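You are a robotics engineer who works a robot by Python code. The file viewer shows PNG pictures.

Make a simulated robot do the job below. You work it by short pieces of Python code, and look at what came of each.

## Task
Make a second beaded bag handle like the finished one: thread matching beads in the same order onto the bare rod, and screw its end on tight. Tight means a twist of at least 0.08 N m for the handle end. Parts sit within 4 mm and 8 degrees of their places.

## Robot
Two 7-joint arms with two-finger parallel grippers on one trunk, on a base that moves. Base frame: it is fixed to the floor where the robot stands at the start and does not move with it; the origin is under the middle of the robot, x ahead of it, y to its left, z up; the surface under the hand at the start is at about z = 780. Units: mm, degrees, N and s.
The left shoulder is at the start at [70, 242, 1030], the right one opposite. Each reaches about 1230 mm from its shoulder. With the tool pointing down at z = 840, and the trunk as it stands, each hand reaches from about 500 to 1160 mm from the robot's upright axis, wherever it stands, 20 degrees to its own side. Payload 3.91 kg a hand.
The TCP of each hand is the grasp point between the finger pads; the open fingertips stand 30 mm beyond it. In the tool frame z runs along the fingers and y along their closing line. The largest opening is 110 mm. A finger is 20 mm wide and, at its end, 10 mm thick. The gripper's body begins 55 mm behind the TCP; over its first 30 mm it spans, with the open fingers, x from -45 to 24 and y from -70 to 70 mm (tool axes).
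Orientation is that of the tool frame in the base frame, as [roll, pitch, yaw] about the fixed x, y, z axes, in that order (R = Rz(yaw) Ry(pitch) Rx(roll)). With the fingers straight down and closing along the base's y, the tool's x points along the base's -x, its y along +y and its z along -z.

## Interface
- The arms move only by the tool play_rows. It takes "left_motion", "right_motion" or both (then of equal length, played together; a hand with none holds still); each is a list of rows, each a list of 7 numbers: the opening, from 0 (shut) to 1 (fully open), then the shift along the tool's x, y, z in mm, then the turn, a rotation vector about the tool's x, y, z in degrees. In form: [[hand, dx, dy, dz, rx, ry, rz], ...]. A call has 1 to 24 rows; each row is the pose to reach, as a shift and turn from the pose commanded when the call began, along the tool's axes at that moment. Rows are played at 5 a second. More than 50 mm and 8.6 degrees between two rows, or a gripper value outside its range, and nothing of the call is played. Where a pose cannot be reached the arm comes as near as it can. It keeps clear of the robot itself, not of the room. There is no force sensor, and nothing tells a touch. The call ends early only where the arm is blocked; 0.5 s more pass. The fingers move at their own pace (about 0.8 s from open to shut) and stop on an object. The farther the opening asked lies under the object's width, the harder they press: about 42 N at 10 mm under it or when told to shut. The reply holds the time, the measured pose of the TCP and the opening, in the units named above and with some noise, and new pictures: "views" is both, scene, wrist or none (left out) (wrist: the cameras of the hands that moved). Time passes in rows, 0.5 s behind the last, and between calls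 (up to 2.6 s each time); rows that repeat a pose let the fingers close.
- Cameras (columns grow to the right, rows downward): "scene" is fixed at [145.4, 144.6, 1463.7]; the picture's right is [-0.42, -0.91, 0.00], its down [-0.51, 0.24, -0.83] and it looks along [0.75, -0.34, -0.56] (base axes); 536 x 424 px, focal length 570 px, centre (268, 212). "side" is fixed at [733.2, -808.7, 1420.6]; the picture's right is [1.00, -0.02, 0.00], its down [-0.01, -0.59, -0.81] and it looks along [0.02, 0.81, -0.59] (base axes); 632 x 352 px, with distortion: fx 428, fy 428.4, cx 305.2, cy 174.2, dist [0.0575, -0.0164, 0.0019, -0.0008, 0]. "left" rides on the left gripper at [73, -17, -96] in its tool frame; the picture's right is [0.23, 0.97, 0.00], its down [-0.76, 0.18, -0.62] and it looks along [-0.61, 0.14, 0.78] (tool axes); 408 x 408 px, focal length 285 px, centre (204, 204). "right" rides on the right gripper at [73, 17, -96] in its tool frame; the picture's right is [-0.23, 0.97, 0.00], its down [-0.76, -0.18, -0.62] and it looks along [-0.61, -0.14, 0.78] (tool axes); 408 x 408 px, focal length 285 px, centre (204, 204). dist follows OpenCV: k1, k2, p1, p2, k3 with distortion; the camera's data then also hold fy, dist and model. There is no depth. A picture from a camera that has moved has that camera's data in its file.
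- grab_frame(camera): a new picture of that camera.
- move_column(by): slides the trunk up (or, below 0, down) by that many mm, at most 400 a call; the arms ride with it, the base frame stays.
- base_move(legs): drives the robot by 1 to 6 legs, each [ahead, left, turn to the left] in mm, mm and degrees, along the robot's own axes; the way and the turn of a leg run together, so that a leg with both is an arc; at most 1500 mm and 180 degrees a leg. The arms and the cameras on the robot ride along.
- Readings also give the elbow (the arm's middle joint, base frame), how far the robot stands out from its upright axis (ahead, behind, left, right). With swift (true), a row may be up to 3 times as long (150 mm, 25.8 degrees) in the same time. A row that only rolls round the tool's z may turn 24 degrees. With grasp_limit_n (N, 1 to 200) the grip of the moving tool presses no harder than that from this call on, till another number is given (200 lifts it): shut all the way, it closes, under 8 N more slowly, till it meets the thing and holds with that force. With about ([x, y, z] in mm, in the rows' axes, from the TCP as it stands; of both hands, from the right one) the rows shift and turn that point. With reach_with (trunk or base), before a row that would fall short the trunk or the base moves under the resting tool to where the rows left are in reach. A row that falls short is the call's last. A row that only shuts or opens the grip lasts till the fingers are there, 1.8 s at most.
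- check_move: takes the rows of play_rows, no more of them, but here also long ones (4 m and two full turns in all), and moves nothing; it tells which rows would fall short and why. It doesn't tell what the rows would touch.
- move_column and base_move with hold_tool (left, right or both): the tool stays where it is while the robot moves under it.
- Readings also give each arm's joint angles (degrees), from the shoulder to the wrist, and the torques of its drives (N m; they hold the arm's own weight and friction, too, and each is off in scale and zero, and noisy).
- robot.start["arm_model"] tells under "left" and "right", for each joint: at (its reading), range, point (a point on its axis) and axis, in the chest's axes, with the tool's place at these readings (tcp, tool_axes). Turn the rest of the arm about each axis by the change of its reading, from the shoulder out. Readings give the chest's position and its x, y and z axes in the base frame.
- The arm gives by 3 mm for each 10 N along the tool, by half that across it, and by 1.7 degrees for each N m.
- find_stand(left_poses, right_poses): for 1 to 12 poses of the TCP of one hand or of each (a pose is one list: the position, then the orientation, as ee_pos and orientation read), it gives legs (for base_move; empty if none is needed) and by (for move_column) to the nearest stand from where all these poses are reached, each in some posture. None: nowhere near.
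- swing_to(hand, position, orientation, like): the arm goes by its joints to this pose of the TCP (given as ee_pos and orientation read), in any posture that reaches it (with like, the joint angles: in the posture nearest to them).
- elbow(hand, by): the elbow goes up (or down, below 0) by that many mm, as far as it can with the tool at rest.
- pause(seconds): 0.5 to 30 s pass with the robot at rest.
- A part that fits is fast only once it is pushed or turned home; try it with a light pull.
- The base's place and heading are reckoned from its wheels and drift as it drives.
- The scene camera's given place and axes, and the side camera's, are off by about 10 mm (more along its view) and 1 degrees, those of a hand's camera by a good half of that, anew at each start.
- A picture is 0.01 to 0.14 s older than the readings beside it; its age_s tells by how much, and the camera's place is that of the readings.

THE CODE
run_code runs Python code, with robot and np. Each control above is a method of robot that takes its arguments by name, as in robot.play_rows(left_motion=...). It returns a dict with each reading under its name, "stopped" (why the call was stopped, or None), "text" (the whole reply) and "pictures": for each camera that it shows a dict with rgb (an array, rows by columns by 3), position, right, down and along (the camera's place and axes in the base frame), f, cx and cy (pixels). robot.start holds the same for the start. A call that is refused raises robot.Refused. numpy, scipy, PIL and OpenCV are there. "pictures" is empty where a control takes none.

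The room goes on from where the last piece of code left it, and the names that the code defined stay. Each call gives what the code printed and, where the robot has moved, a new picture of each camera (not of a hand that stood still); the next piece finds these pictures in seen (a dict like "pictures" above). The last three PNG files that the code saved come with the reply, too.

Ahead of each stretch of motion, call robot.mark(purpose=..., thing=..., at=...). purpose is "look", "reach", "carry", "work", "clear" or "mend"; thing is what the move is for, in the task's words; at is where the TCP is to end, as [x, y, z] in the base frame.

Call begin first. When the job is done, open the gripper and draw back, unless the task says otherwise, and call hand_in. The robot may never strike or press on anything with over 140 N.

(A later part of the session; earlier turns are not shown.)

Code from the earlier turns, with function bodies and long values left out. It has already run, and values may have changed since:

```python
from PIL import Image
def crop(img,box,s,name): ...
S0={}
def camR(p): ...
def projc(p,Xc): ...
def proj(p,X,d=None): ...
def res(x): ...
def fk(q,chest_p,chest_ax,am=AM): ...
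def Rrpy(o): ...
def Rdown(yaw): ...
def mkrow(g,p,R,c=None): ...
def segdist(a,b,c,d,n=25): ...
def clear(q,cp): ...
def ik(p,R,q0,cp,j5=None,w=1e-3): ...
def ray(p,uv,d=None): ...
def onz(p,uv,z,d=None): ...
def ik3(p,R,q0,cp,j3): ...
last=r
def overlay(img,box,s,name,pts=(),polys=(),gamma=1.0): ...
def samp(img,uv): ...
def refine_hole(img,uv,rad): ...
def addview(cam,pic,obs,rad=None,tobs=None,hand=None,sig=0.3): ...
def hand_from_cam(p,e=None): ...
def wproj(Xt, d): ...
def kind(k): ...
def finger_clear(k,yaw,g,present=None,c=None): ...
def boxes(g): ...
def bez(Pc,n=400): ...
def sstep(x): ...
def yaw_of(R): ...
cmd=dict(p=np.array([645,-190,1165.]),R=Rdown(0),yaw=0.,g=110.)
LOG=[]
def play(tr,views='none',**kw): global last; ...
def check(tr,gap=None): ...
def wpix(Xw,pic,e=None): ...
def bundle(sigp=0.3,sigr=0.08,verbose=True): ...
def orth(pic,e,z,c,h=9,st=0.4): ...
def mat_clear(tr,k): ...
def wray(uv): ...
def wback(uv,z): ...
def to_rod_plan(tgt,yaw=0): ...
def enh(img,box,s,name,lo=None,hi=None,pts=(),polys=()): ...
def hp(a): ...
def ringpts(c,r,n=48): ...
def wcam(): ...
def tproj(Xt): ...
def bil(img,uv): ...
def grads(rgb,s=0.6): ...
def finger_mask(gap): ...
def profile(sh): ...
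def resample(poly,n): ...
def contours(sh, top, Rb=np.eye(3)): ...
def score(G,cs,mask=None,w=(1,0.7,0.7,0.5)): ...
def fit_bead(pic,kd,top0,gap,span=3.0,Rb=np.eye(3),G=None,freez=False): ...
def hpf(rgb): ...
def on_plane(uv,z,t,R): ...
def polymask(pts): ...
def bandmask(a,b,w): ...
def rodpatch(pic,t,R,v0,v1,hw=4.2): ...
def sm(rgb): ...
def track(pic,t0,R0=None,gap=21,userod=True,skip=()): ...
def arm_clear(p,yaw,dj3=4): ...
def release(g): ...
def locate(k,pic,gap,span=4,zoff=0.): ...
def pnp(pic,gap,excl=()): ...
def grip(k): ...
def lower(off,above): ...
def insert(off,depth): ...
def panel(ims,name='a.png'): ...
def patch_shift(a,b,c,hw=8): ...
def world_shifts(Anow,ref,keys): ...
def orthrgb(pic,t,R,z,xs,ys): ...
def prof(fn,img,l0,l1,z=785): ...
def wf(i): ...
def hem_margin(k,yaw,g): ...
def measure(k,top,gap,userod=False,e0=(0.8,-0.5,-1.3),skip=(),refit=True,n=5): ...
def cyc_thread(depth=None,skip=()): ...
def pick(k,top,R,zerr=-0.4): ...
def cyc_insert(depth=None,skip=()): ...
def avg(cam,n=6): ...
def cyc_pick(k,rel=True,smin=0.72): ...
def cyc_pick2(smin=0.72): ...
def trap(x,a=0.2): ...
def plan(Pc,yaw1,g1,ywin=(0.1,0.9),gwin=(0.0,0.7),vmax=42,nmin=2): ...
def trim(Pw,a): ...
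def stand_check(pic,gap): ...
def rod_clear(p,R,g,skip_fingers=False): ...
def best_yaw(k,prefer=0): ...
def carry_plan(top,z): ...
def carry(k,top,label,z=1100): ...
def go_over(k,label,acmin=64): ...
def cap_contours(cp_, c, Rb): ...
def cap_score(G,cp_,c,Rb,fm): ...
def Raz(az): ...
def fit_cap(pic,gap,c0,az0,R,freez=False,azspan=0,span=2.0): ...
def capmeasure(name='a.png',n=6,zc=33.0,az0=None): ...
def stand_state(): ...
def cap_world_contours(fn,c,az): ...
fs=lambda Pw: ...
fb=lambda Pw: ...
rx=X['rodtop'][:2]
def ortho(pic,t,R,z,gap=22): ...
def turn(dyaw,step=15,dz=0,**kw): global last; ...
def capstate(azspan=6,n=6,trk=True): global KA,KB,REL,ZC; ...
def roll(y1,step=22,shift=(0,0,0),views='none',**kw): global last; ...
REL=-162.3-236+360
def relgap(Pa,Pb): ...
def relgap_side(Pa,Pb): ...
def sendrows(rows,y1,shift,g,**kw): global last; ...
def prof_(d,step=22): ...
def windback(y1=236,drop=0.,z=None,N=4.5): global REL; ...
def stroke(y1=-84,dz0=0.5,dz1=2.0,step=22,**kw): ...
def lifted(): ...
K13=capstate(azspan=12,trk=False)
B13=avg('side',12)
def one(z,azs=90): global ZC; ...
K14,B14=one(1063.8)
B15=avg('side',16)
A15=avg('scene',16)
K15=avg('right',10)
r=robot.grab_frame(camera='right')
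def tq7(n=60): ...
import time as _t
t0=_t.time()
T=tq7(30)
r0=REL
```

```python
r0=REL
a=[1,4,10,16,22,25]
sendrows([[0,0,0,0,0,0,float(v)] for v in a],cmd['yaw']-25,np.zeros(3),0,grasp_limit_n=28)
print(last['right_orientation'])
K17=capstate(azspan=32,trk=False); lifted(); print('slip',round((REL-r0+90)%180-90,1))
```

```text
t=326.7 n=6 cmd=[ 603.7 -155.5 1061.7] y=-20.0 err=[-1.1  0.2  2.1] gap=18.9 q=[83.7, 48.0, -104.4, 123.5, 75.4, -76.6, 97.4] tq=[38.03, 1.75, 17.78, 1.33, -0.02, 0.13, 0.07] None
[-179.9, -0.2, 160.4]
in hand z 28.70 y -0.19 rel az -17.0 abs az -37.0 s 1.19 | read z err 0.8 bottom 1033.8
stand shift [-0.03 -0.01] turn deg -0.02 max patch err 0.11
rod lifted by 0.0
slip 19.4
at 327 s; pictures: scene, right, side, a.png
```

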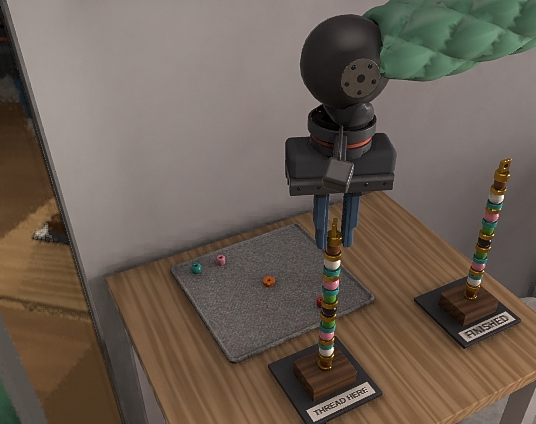

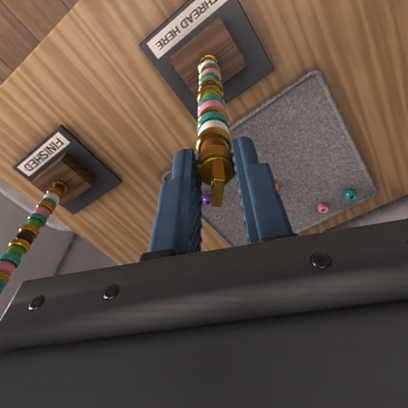

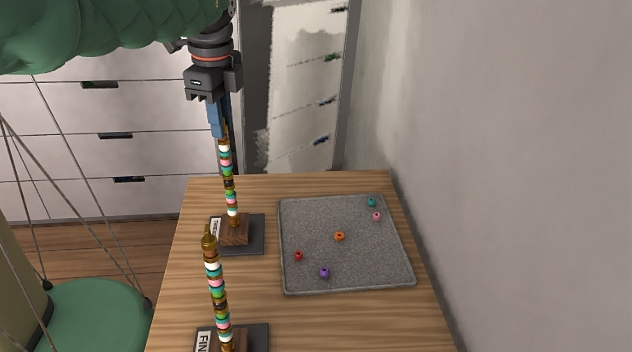

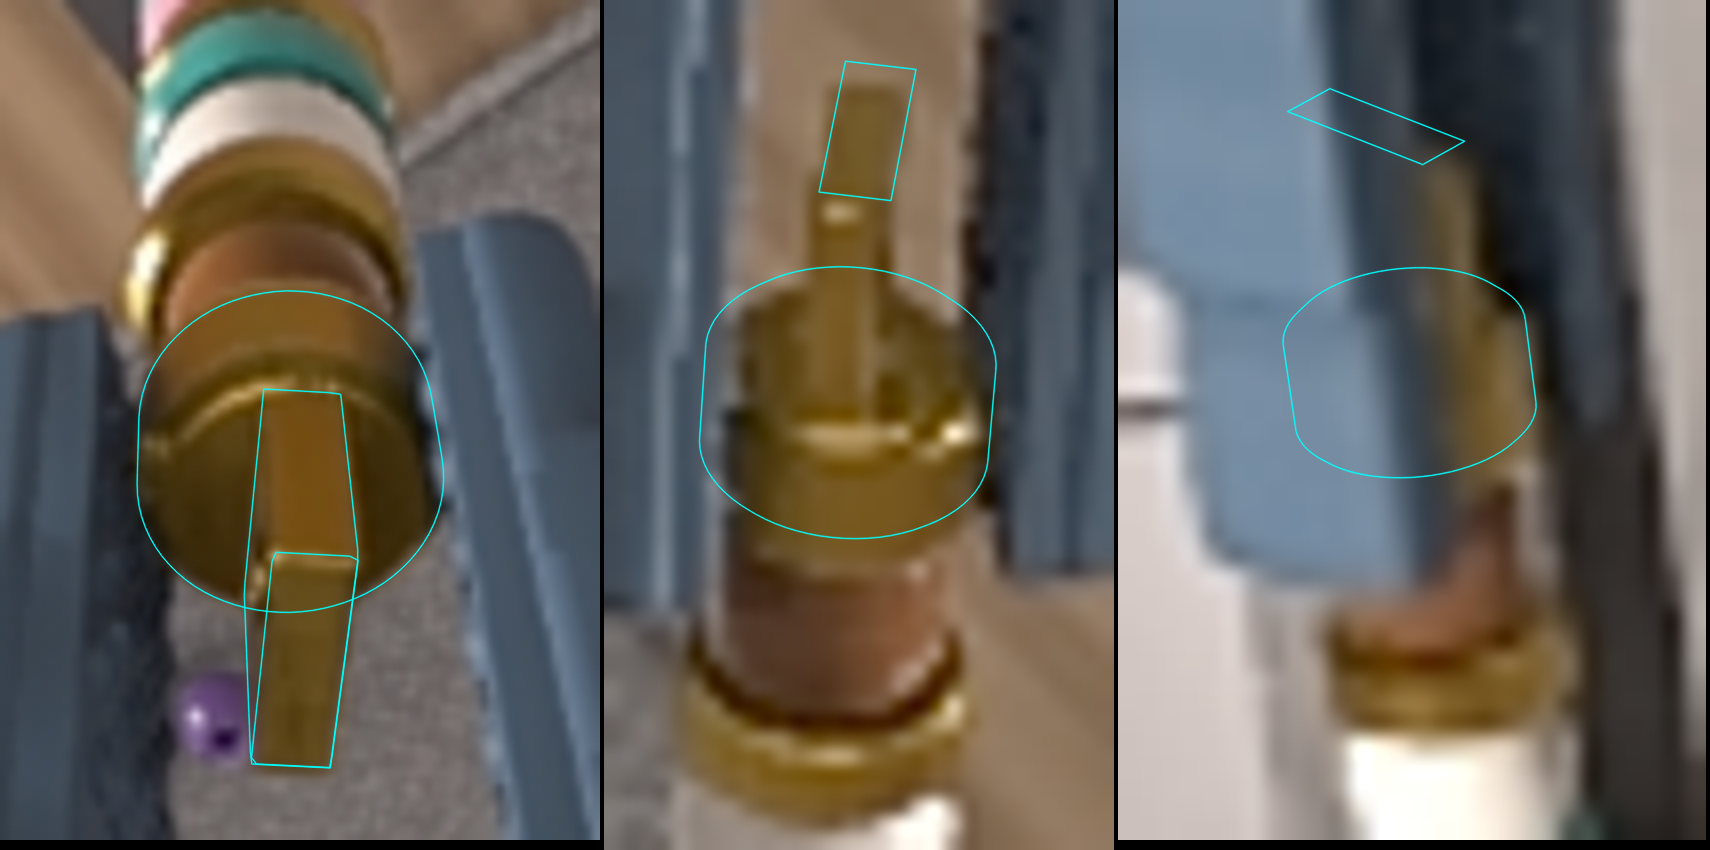

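```python
def tq7(n=5):
    global last
    T=[]
    for i in range(n):
        r=robot.pause(seconds=0.5); last=r
        T.append([r['time'],r['right_joint torques'][-1],r['right_orientation'][2],r['right_joint angles'][-1],r['right_finger_gap']])
    T=np.array(T); print(T); print('mean',T.mean(0).round(3)); return T
T1=tq7(5)
# baseline of J7 torque and yaw lag from all earlier readings
J=np.array([[r['right_joint torques'][-1],((r['right_orientation'][2]-c['yaw']-180+180)%360-180),c['yaw'],r['time']] for c,r in LOG if 'right_joint torques' in r])
np.set_printoptions(precision=3,suppress=True)
print(len(J),J[:-2,:2].mean(0),J[:-2,:2].std(0)); 
L=np.array([r['left_joint torques'][-1] for c,r in LOG]); print('left J7 at rest sd',L.std())
print(J[-22:])
```

```text
[[327.2    0.09 160.5   97.3   18.8 ]
 [327.7    0.16 160.5   97.3   18.8 ]
 [328.2    0.08 160.5   97.3   18.8 ]
 [328.8    0.14 160.5   97.3   18.8 ]
 [329.3    0.15 160.5   97.3   18.8 ]]
mean [328.24   0.12 160.5   97.3   18.8 ]
143 [-0.007 -0.012] [0.057 0.133]
left J7 at rest sd 0.041383360452876855
[[  0.02  -0.1  230.   264.7 ]
 [ -0.02  -0.1  230.   266.  ]
 [ -0.11  -0.1  230.   266.6 ]
 [ -0.13   0.3  140.   268.7 ]
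 [ -0.11   0.2    0.   271.8 ]
 [ -0.07   0.1  -84.   273.8 ]
 [ -0.08   0.3  -84.   274.7 ]
 [  0.03   0.3  -84.   276.2 ]
 [  0.03   0.3  -84.   276.8 ]
 [ -0.02  -0.1  236.   281.  ]
 [ -0.03  -0.1  236.   282.4 ]
 [  0.02   0.   140.   284.5 ]
 [ -0.05   0.1  -84.   287.8 ]
 [  0.    -0.2  236.   294.3 ]
 [ -0.06  -0.1  -84.   298.5 ]
 [  0.04   0.   240.   304.7 ]
 [  0.05  -0.1  -86.   309.  ]
 [  0.04   0.2  240.   315.4 ]
 [  0.02  -0.2  -86.   319.6 ]
 [ -0.06   0.1   40.   323.7 ]
 [  0.05   0.2    5.   325.1 ]
 [  0.07   0.4  -20.   326.7 ]]
at 329 s; pictures: scene, side
```

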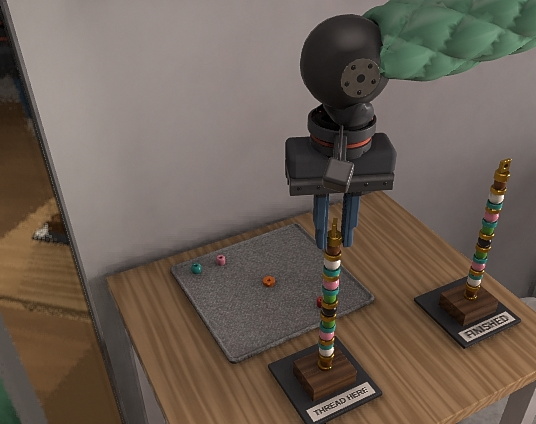

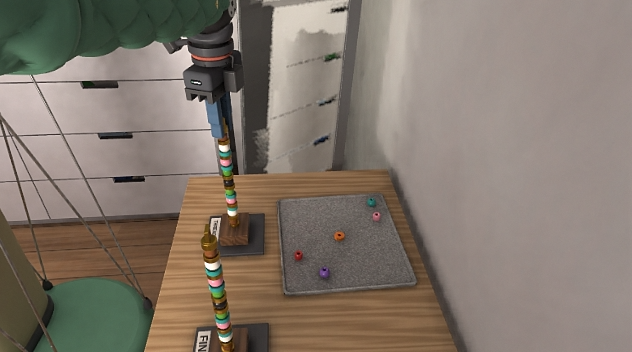

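```python
r0=REL
a=[1,4,9,14,17,18]
sendrows([[0,0,0,0,0,0,float(v)] for v in a],cmd['yaw']-18,np.zeros(3),0,grasp_limit_n=42)
print(last['right_orientation'])
T2=tq7(3)
K18=capstate(azspan=24,trk=False); lifted(); print('slip',round((REL-r0+90)%180-90,1))
```

```text
t=330.7 n=6 cmd=[ 603.7 -155.5 1061.7] y=-38.0 err=[0.3 0.1 1. ] gap=18.8 q=[83.2, 48.3, -103.5, 123.7, 75.3, -77.1, 115.3] tq=[37.23, 2.63, 17.55, 1.93, -0.05, 0.11, 0.24] None
[-179.9, -0.1, 142.4]
[[331.2    0.18 142.4  115.3   18.8 ]
 [331.7    0.2  142.4  115.2   18.8 ]
 [332.2    0.23 142.4  115.2   18.8 ]]
mean [331.7     0.203 142.4   115.233  18.8  ]
in hand z 27.85 y -0.10 rel az 1.4 abs az -36.6 s 1.22 | read z err 0.7 bottom 1034.6
stand shift [-0.02 -0.01] turn deg -0.01 max patch err 0.18
rod lifted by 0.1
slip 18.4
at 332 s; pictures: scene, right, side, a.png
```

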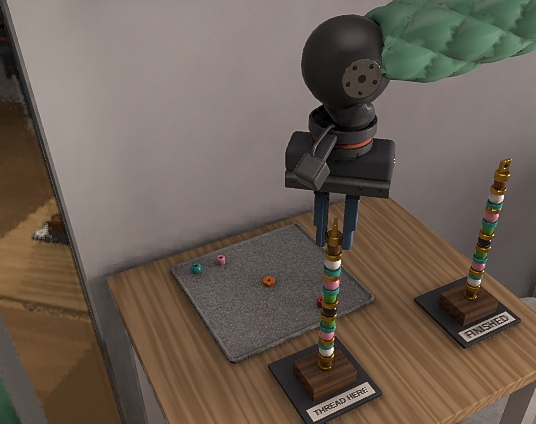

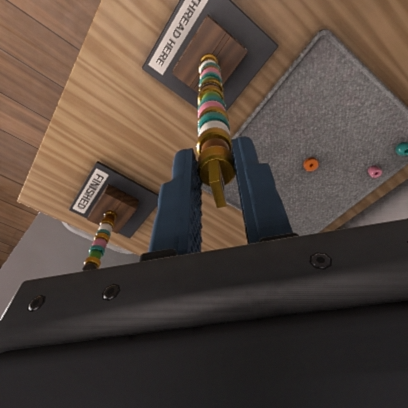

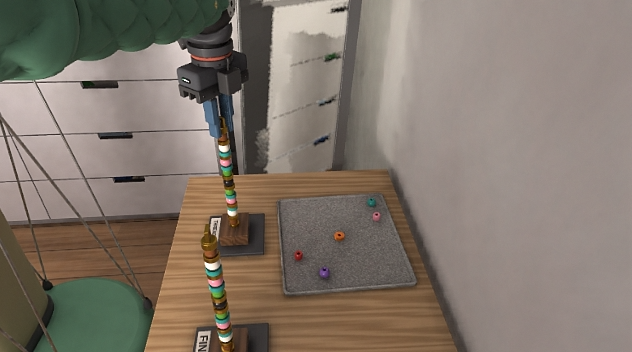

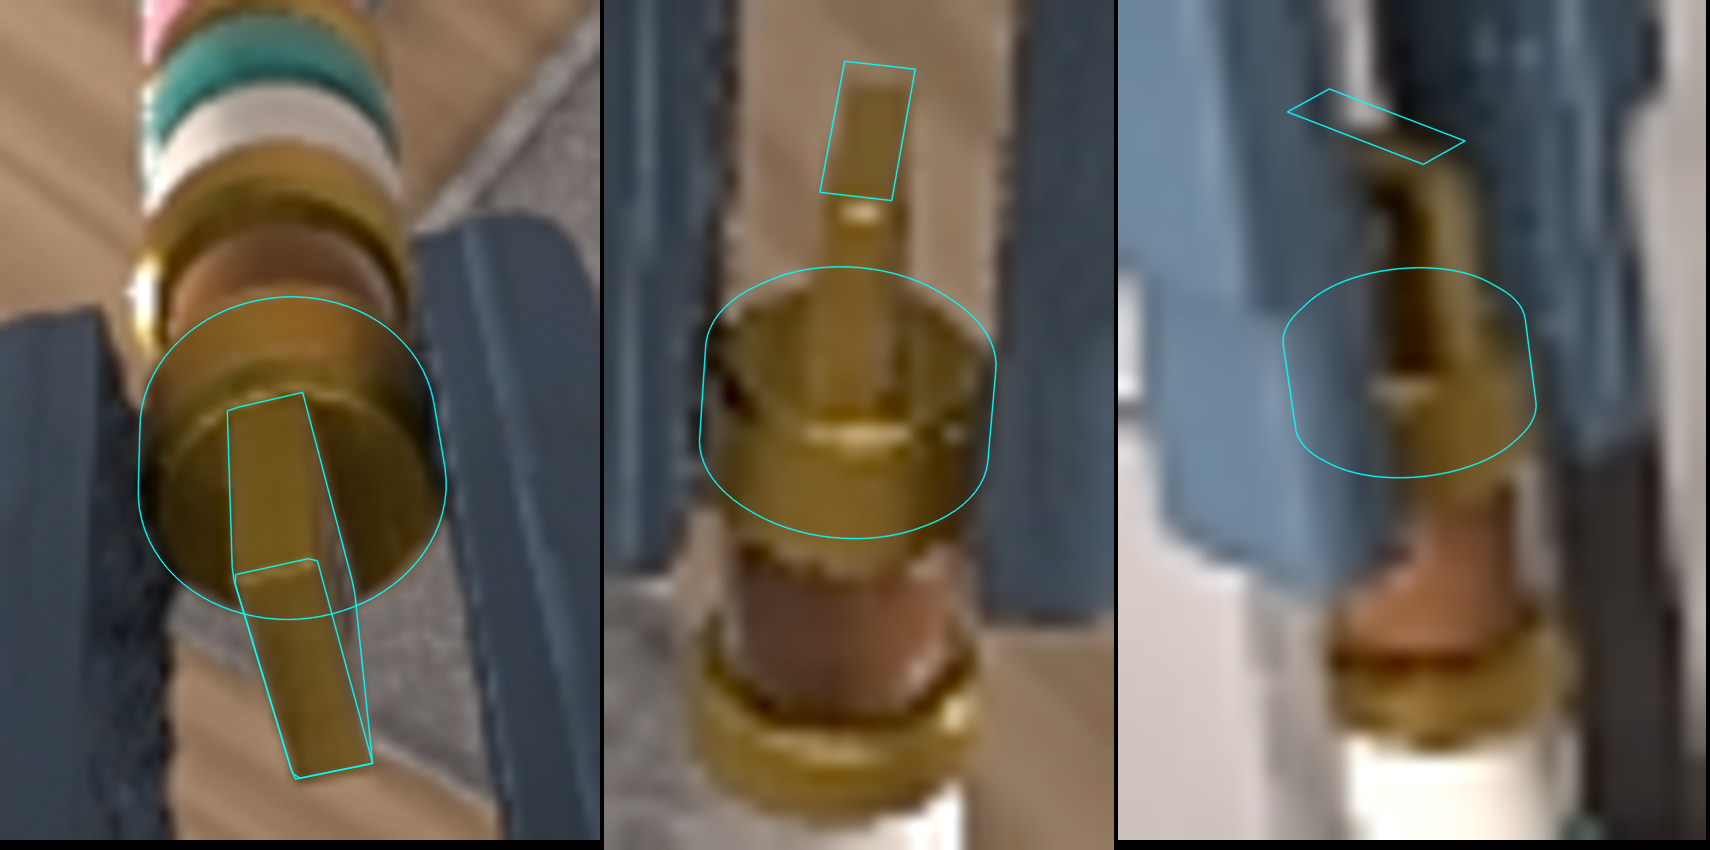

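```python
p0=cmd['p'].copy(); y=cmd['yaw']
pe=p0+np.array([-45,0,135])
robot.mark(purpose="clear", thing="handle end", at=[float(v) for v in pe.round(1)])
tr=[(40,p0,y),(55,p0+[0,0,6],y),(70,p0+[0,0,24],y),(85,p0+[-2,0,52],y),(100,p0+[-12,0,84],y),(110,p0+[-27,0,112],y),(110,p0+[-40,0,129],y),(110,pe,y)]
r=play(tr,views='both',grasp_limit_n=200)
AF=avg('scene',12); BF=avg('side',12); KF=avg('right',8)
KA,rot=stand_state(); lifted()
panel([overlay(AF['rgb'],(295,205,370,390),5.2,None,gamma=0.75),overlay(AF['rgb'],(450,145,525,330),5.2,None,gamma=0.75),overlay(BF['rgb'],(200,108,255,240),7.3,None,gamma=0.8),overlay(BF['rgb'],(190,220,245,352),7.3,None,gamma=0.8)],'a.png')
Image.fromarray(KF['rgb']).resize((1020,1020),Image.BICUBIC).save('b.png')
```

```text
t=334.5 n=8 cmd=[ 558.7 -155.5 1196.7] y=-38.0 err=[ 0.2 -0.2  0.8] rot=[ 0.02 -0.14  0.  ] gap=110.1 q=[92.5, 51.3, -97.7, 132.9, 86.6, -84.6, 119.5] stopped=None
stand shift [-0.04  0.01] turn deg 0.0 max patch err 0.17
rod lifted by 0.1
Traceback (most recent call last):
  File "code89", line 9, in <module>
    Image.fromarray(KF['rgb']).resize((1020,1020),Image.BICUBIC).save('b.png')
    ~~~~~~~~~~~~~~~^^^^^^^^^^^
TypeError: Cannot handle this data type: (1, 1, 3), <f4
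at 334 s; pictures: scene, right, side, a.png
```

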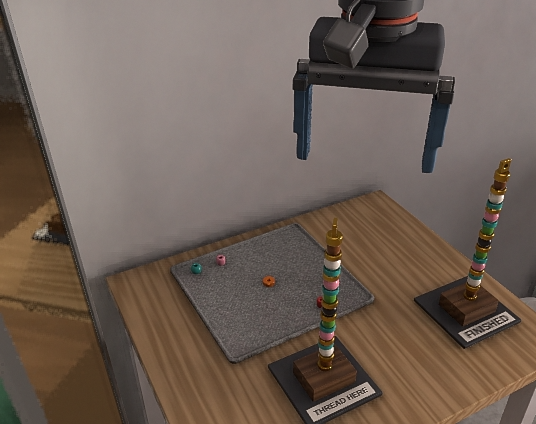

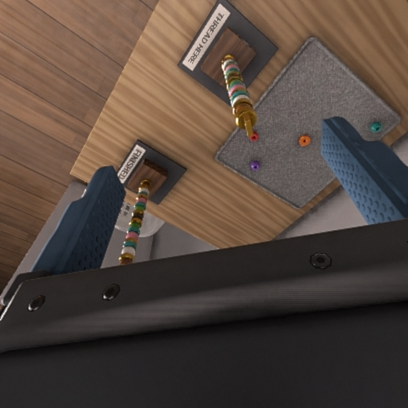

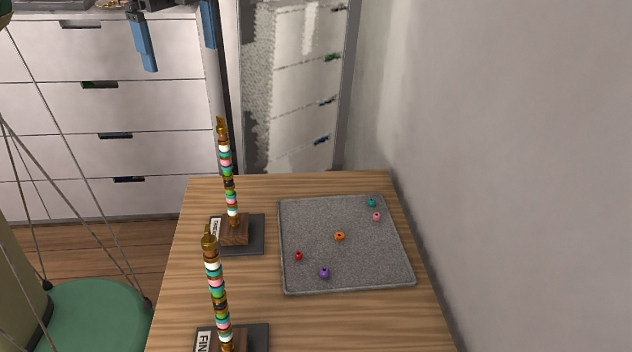

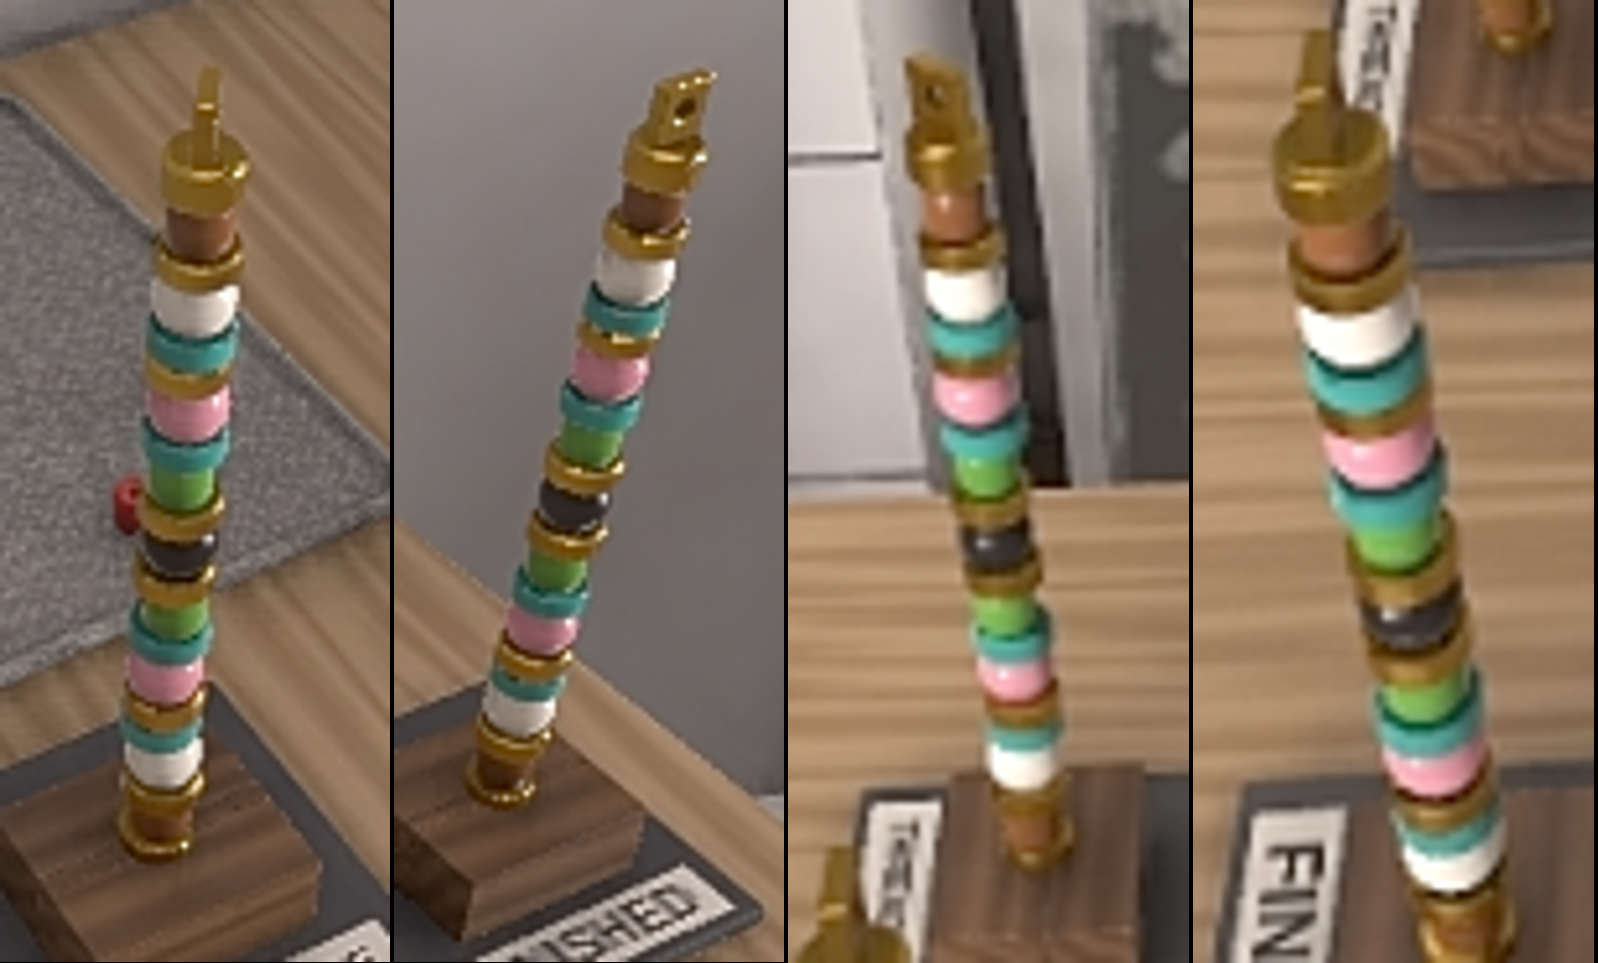

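```python
AF=avg('scene',12); BF=avg('side',12)
# height of the two ends' tab tops, from the two fixed cameras
ims=[]
for az in (-36,):
    ims.append(overlay(AF['rgb'],(320,213,350,263),15,None,[],cap_world_contours(fs,np.r_[rx,1035.0],az)[:2],gamma=0.7))
    ims.append(overlay(BF['rgb'],(208,110,236,150),18,None,[],cap_world_contours(fb,np.r_[rx,1035.0],az)[:2],gamma=0.8))
ims.append(overlay(AF['rgb'],(488,152,518,202),15,None,[],cap_world_contours(fs,np.r_[627,-432,1036.0],90)[:2],gamma=0.7))
panel(ims,'a.png')
s0=np.array(S0['scene']['rgb'],float)
panel([overlay(s0,(150,140,536,424),2.4,None,gamma=0.8),overlay(AF['rgb'],(150,140,536,424),2.4,None,gamma=0.8)],'b.png')
```

```text
at 334 s; pictures: a.png, b.png
```

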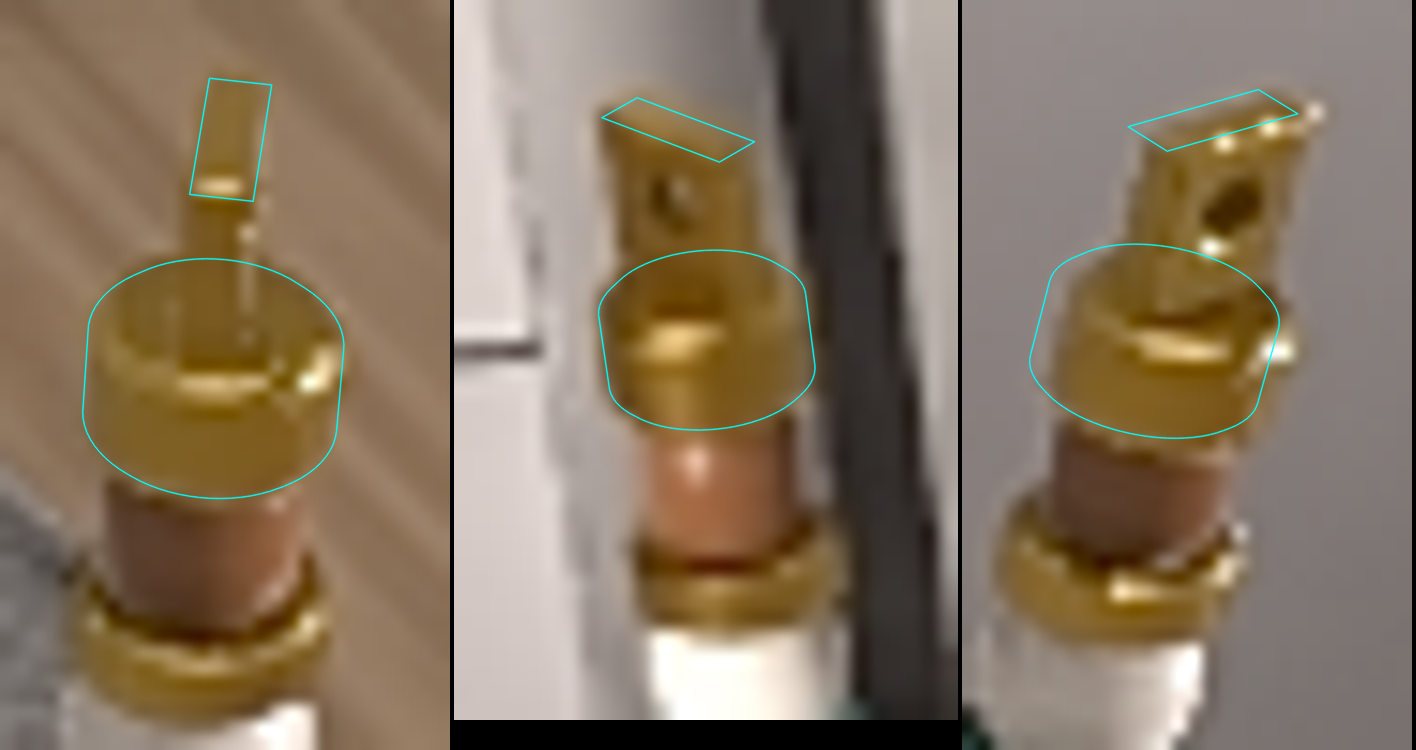

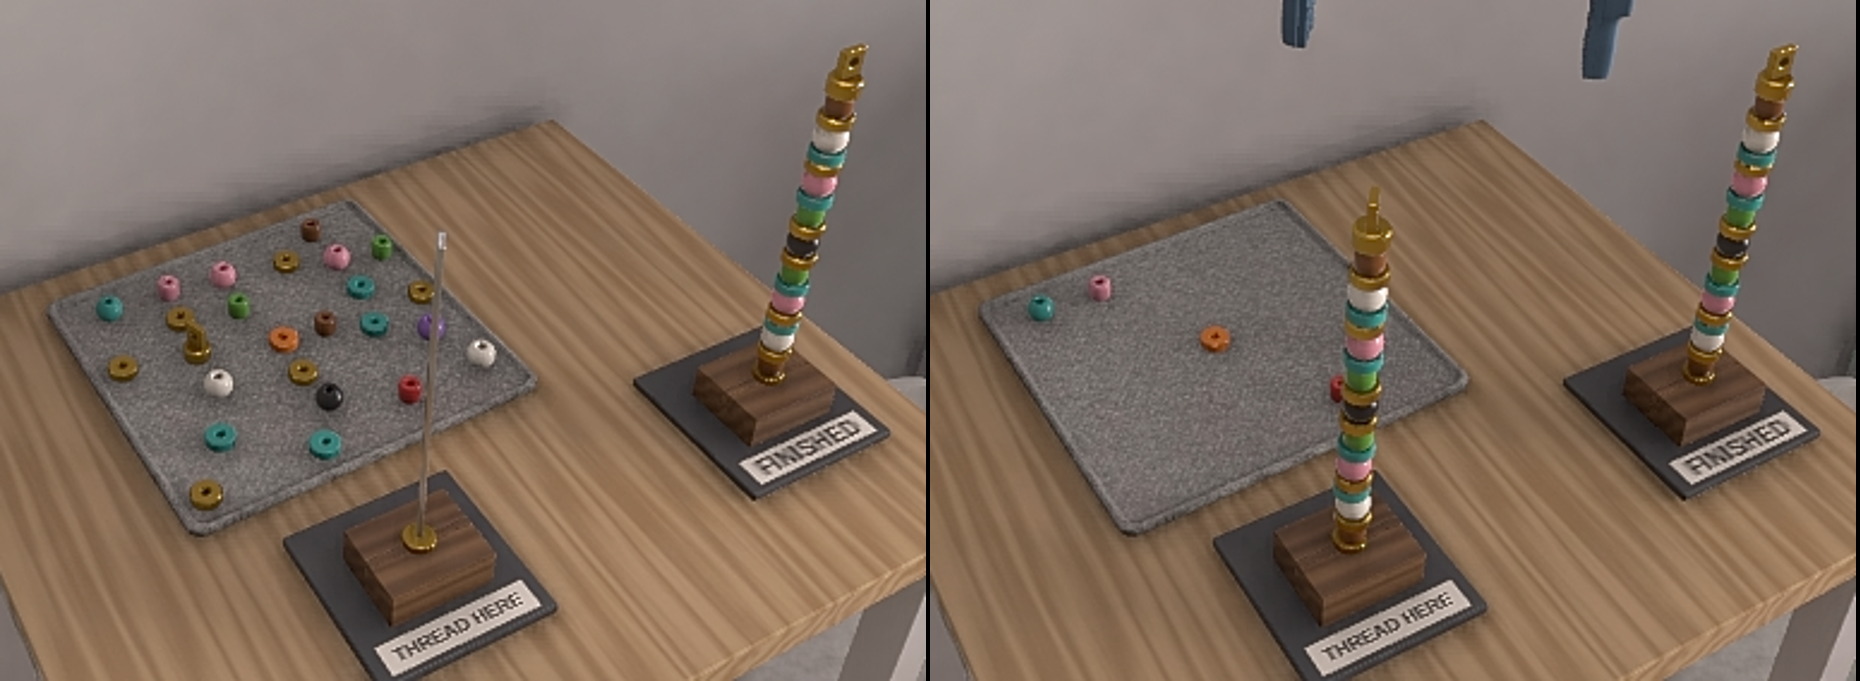

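Request:
hand_in()

```text
Handed in.
```

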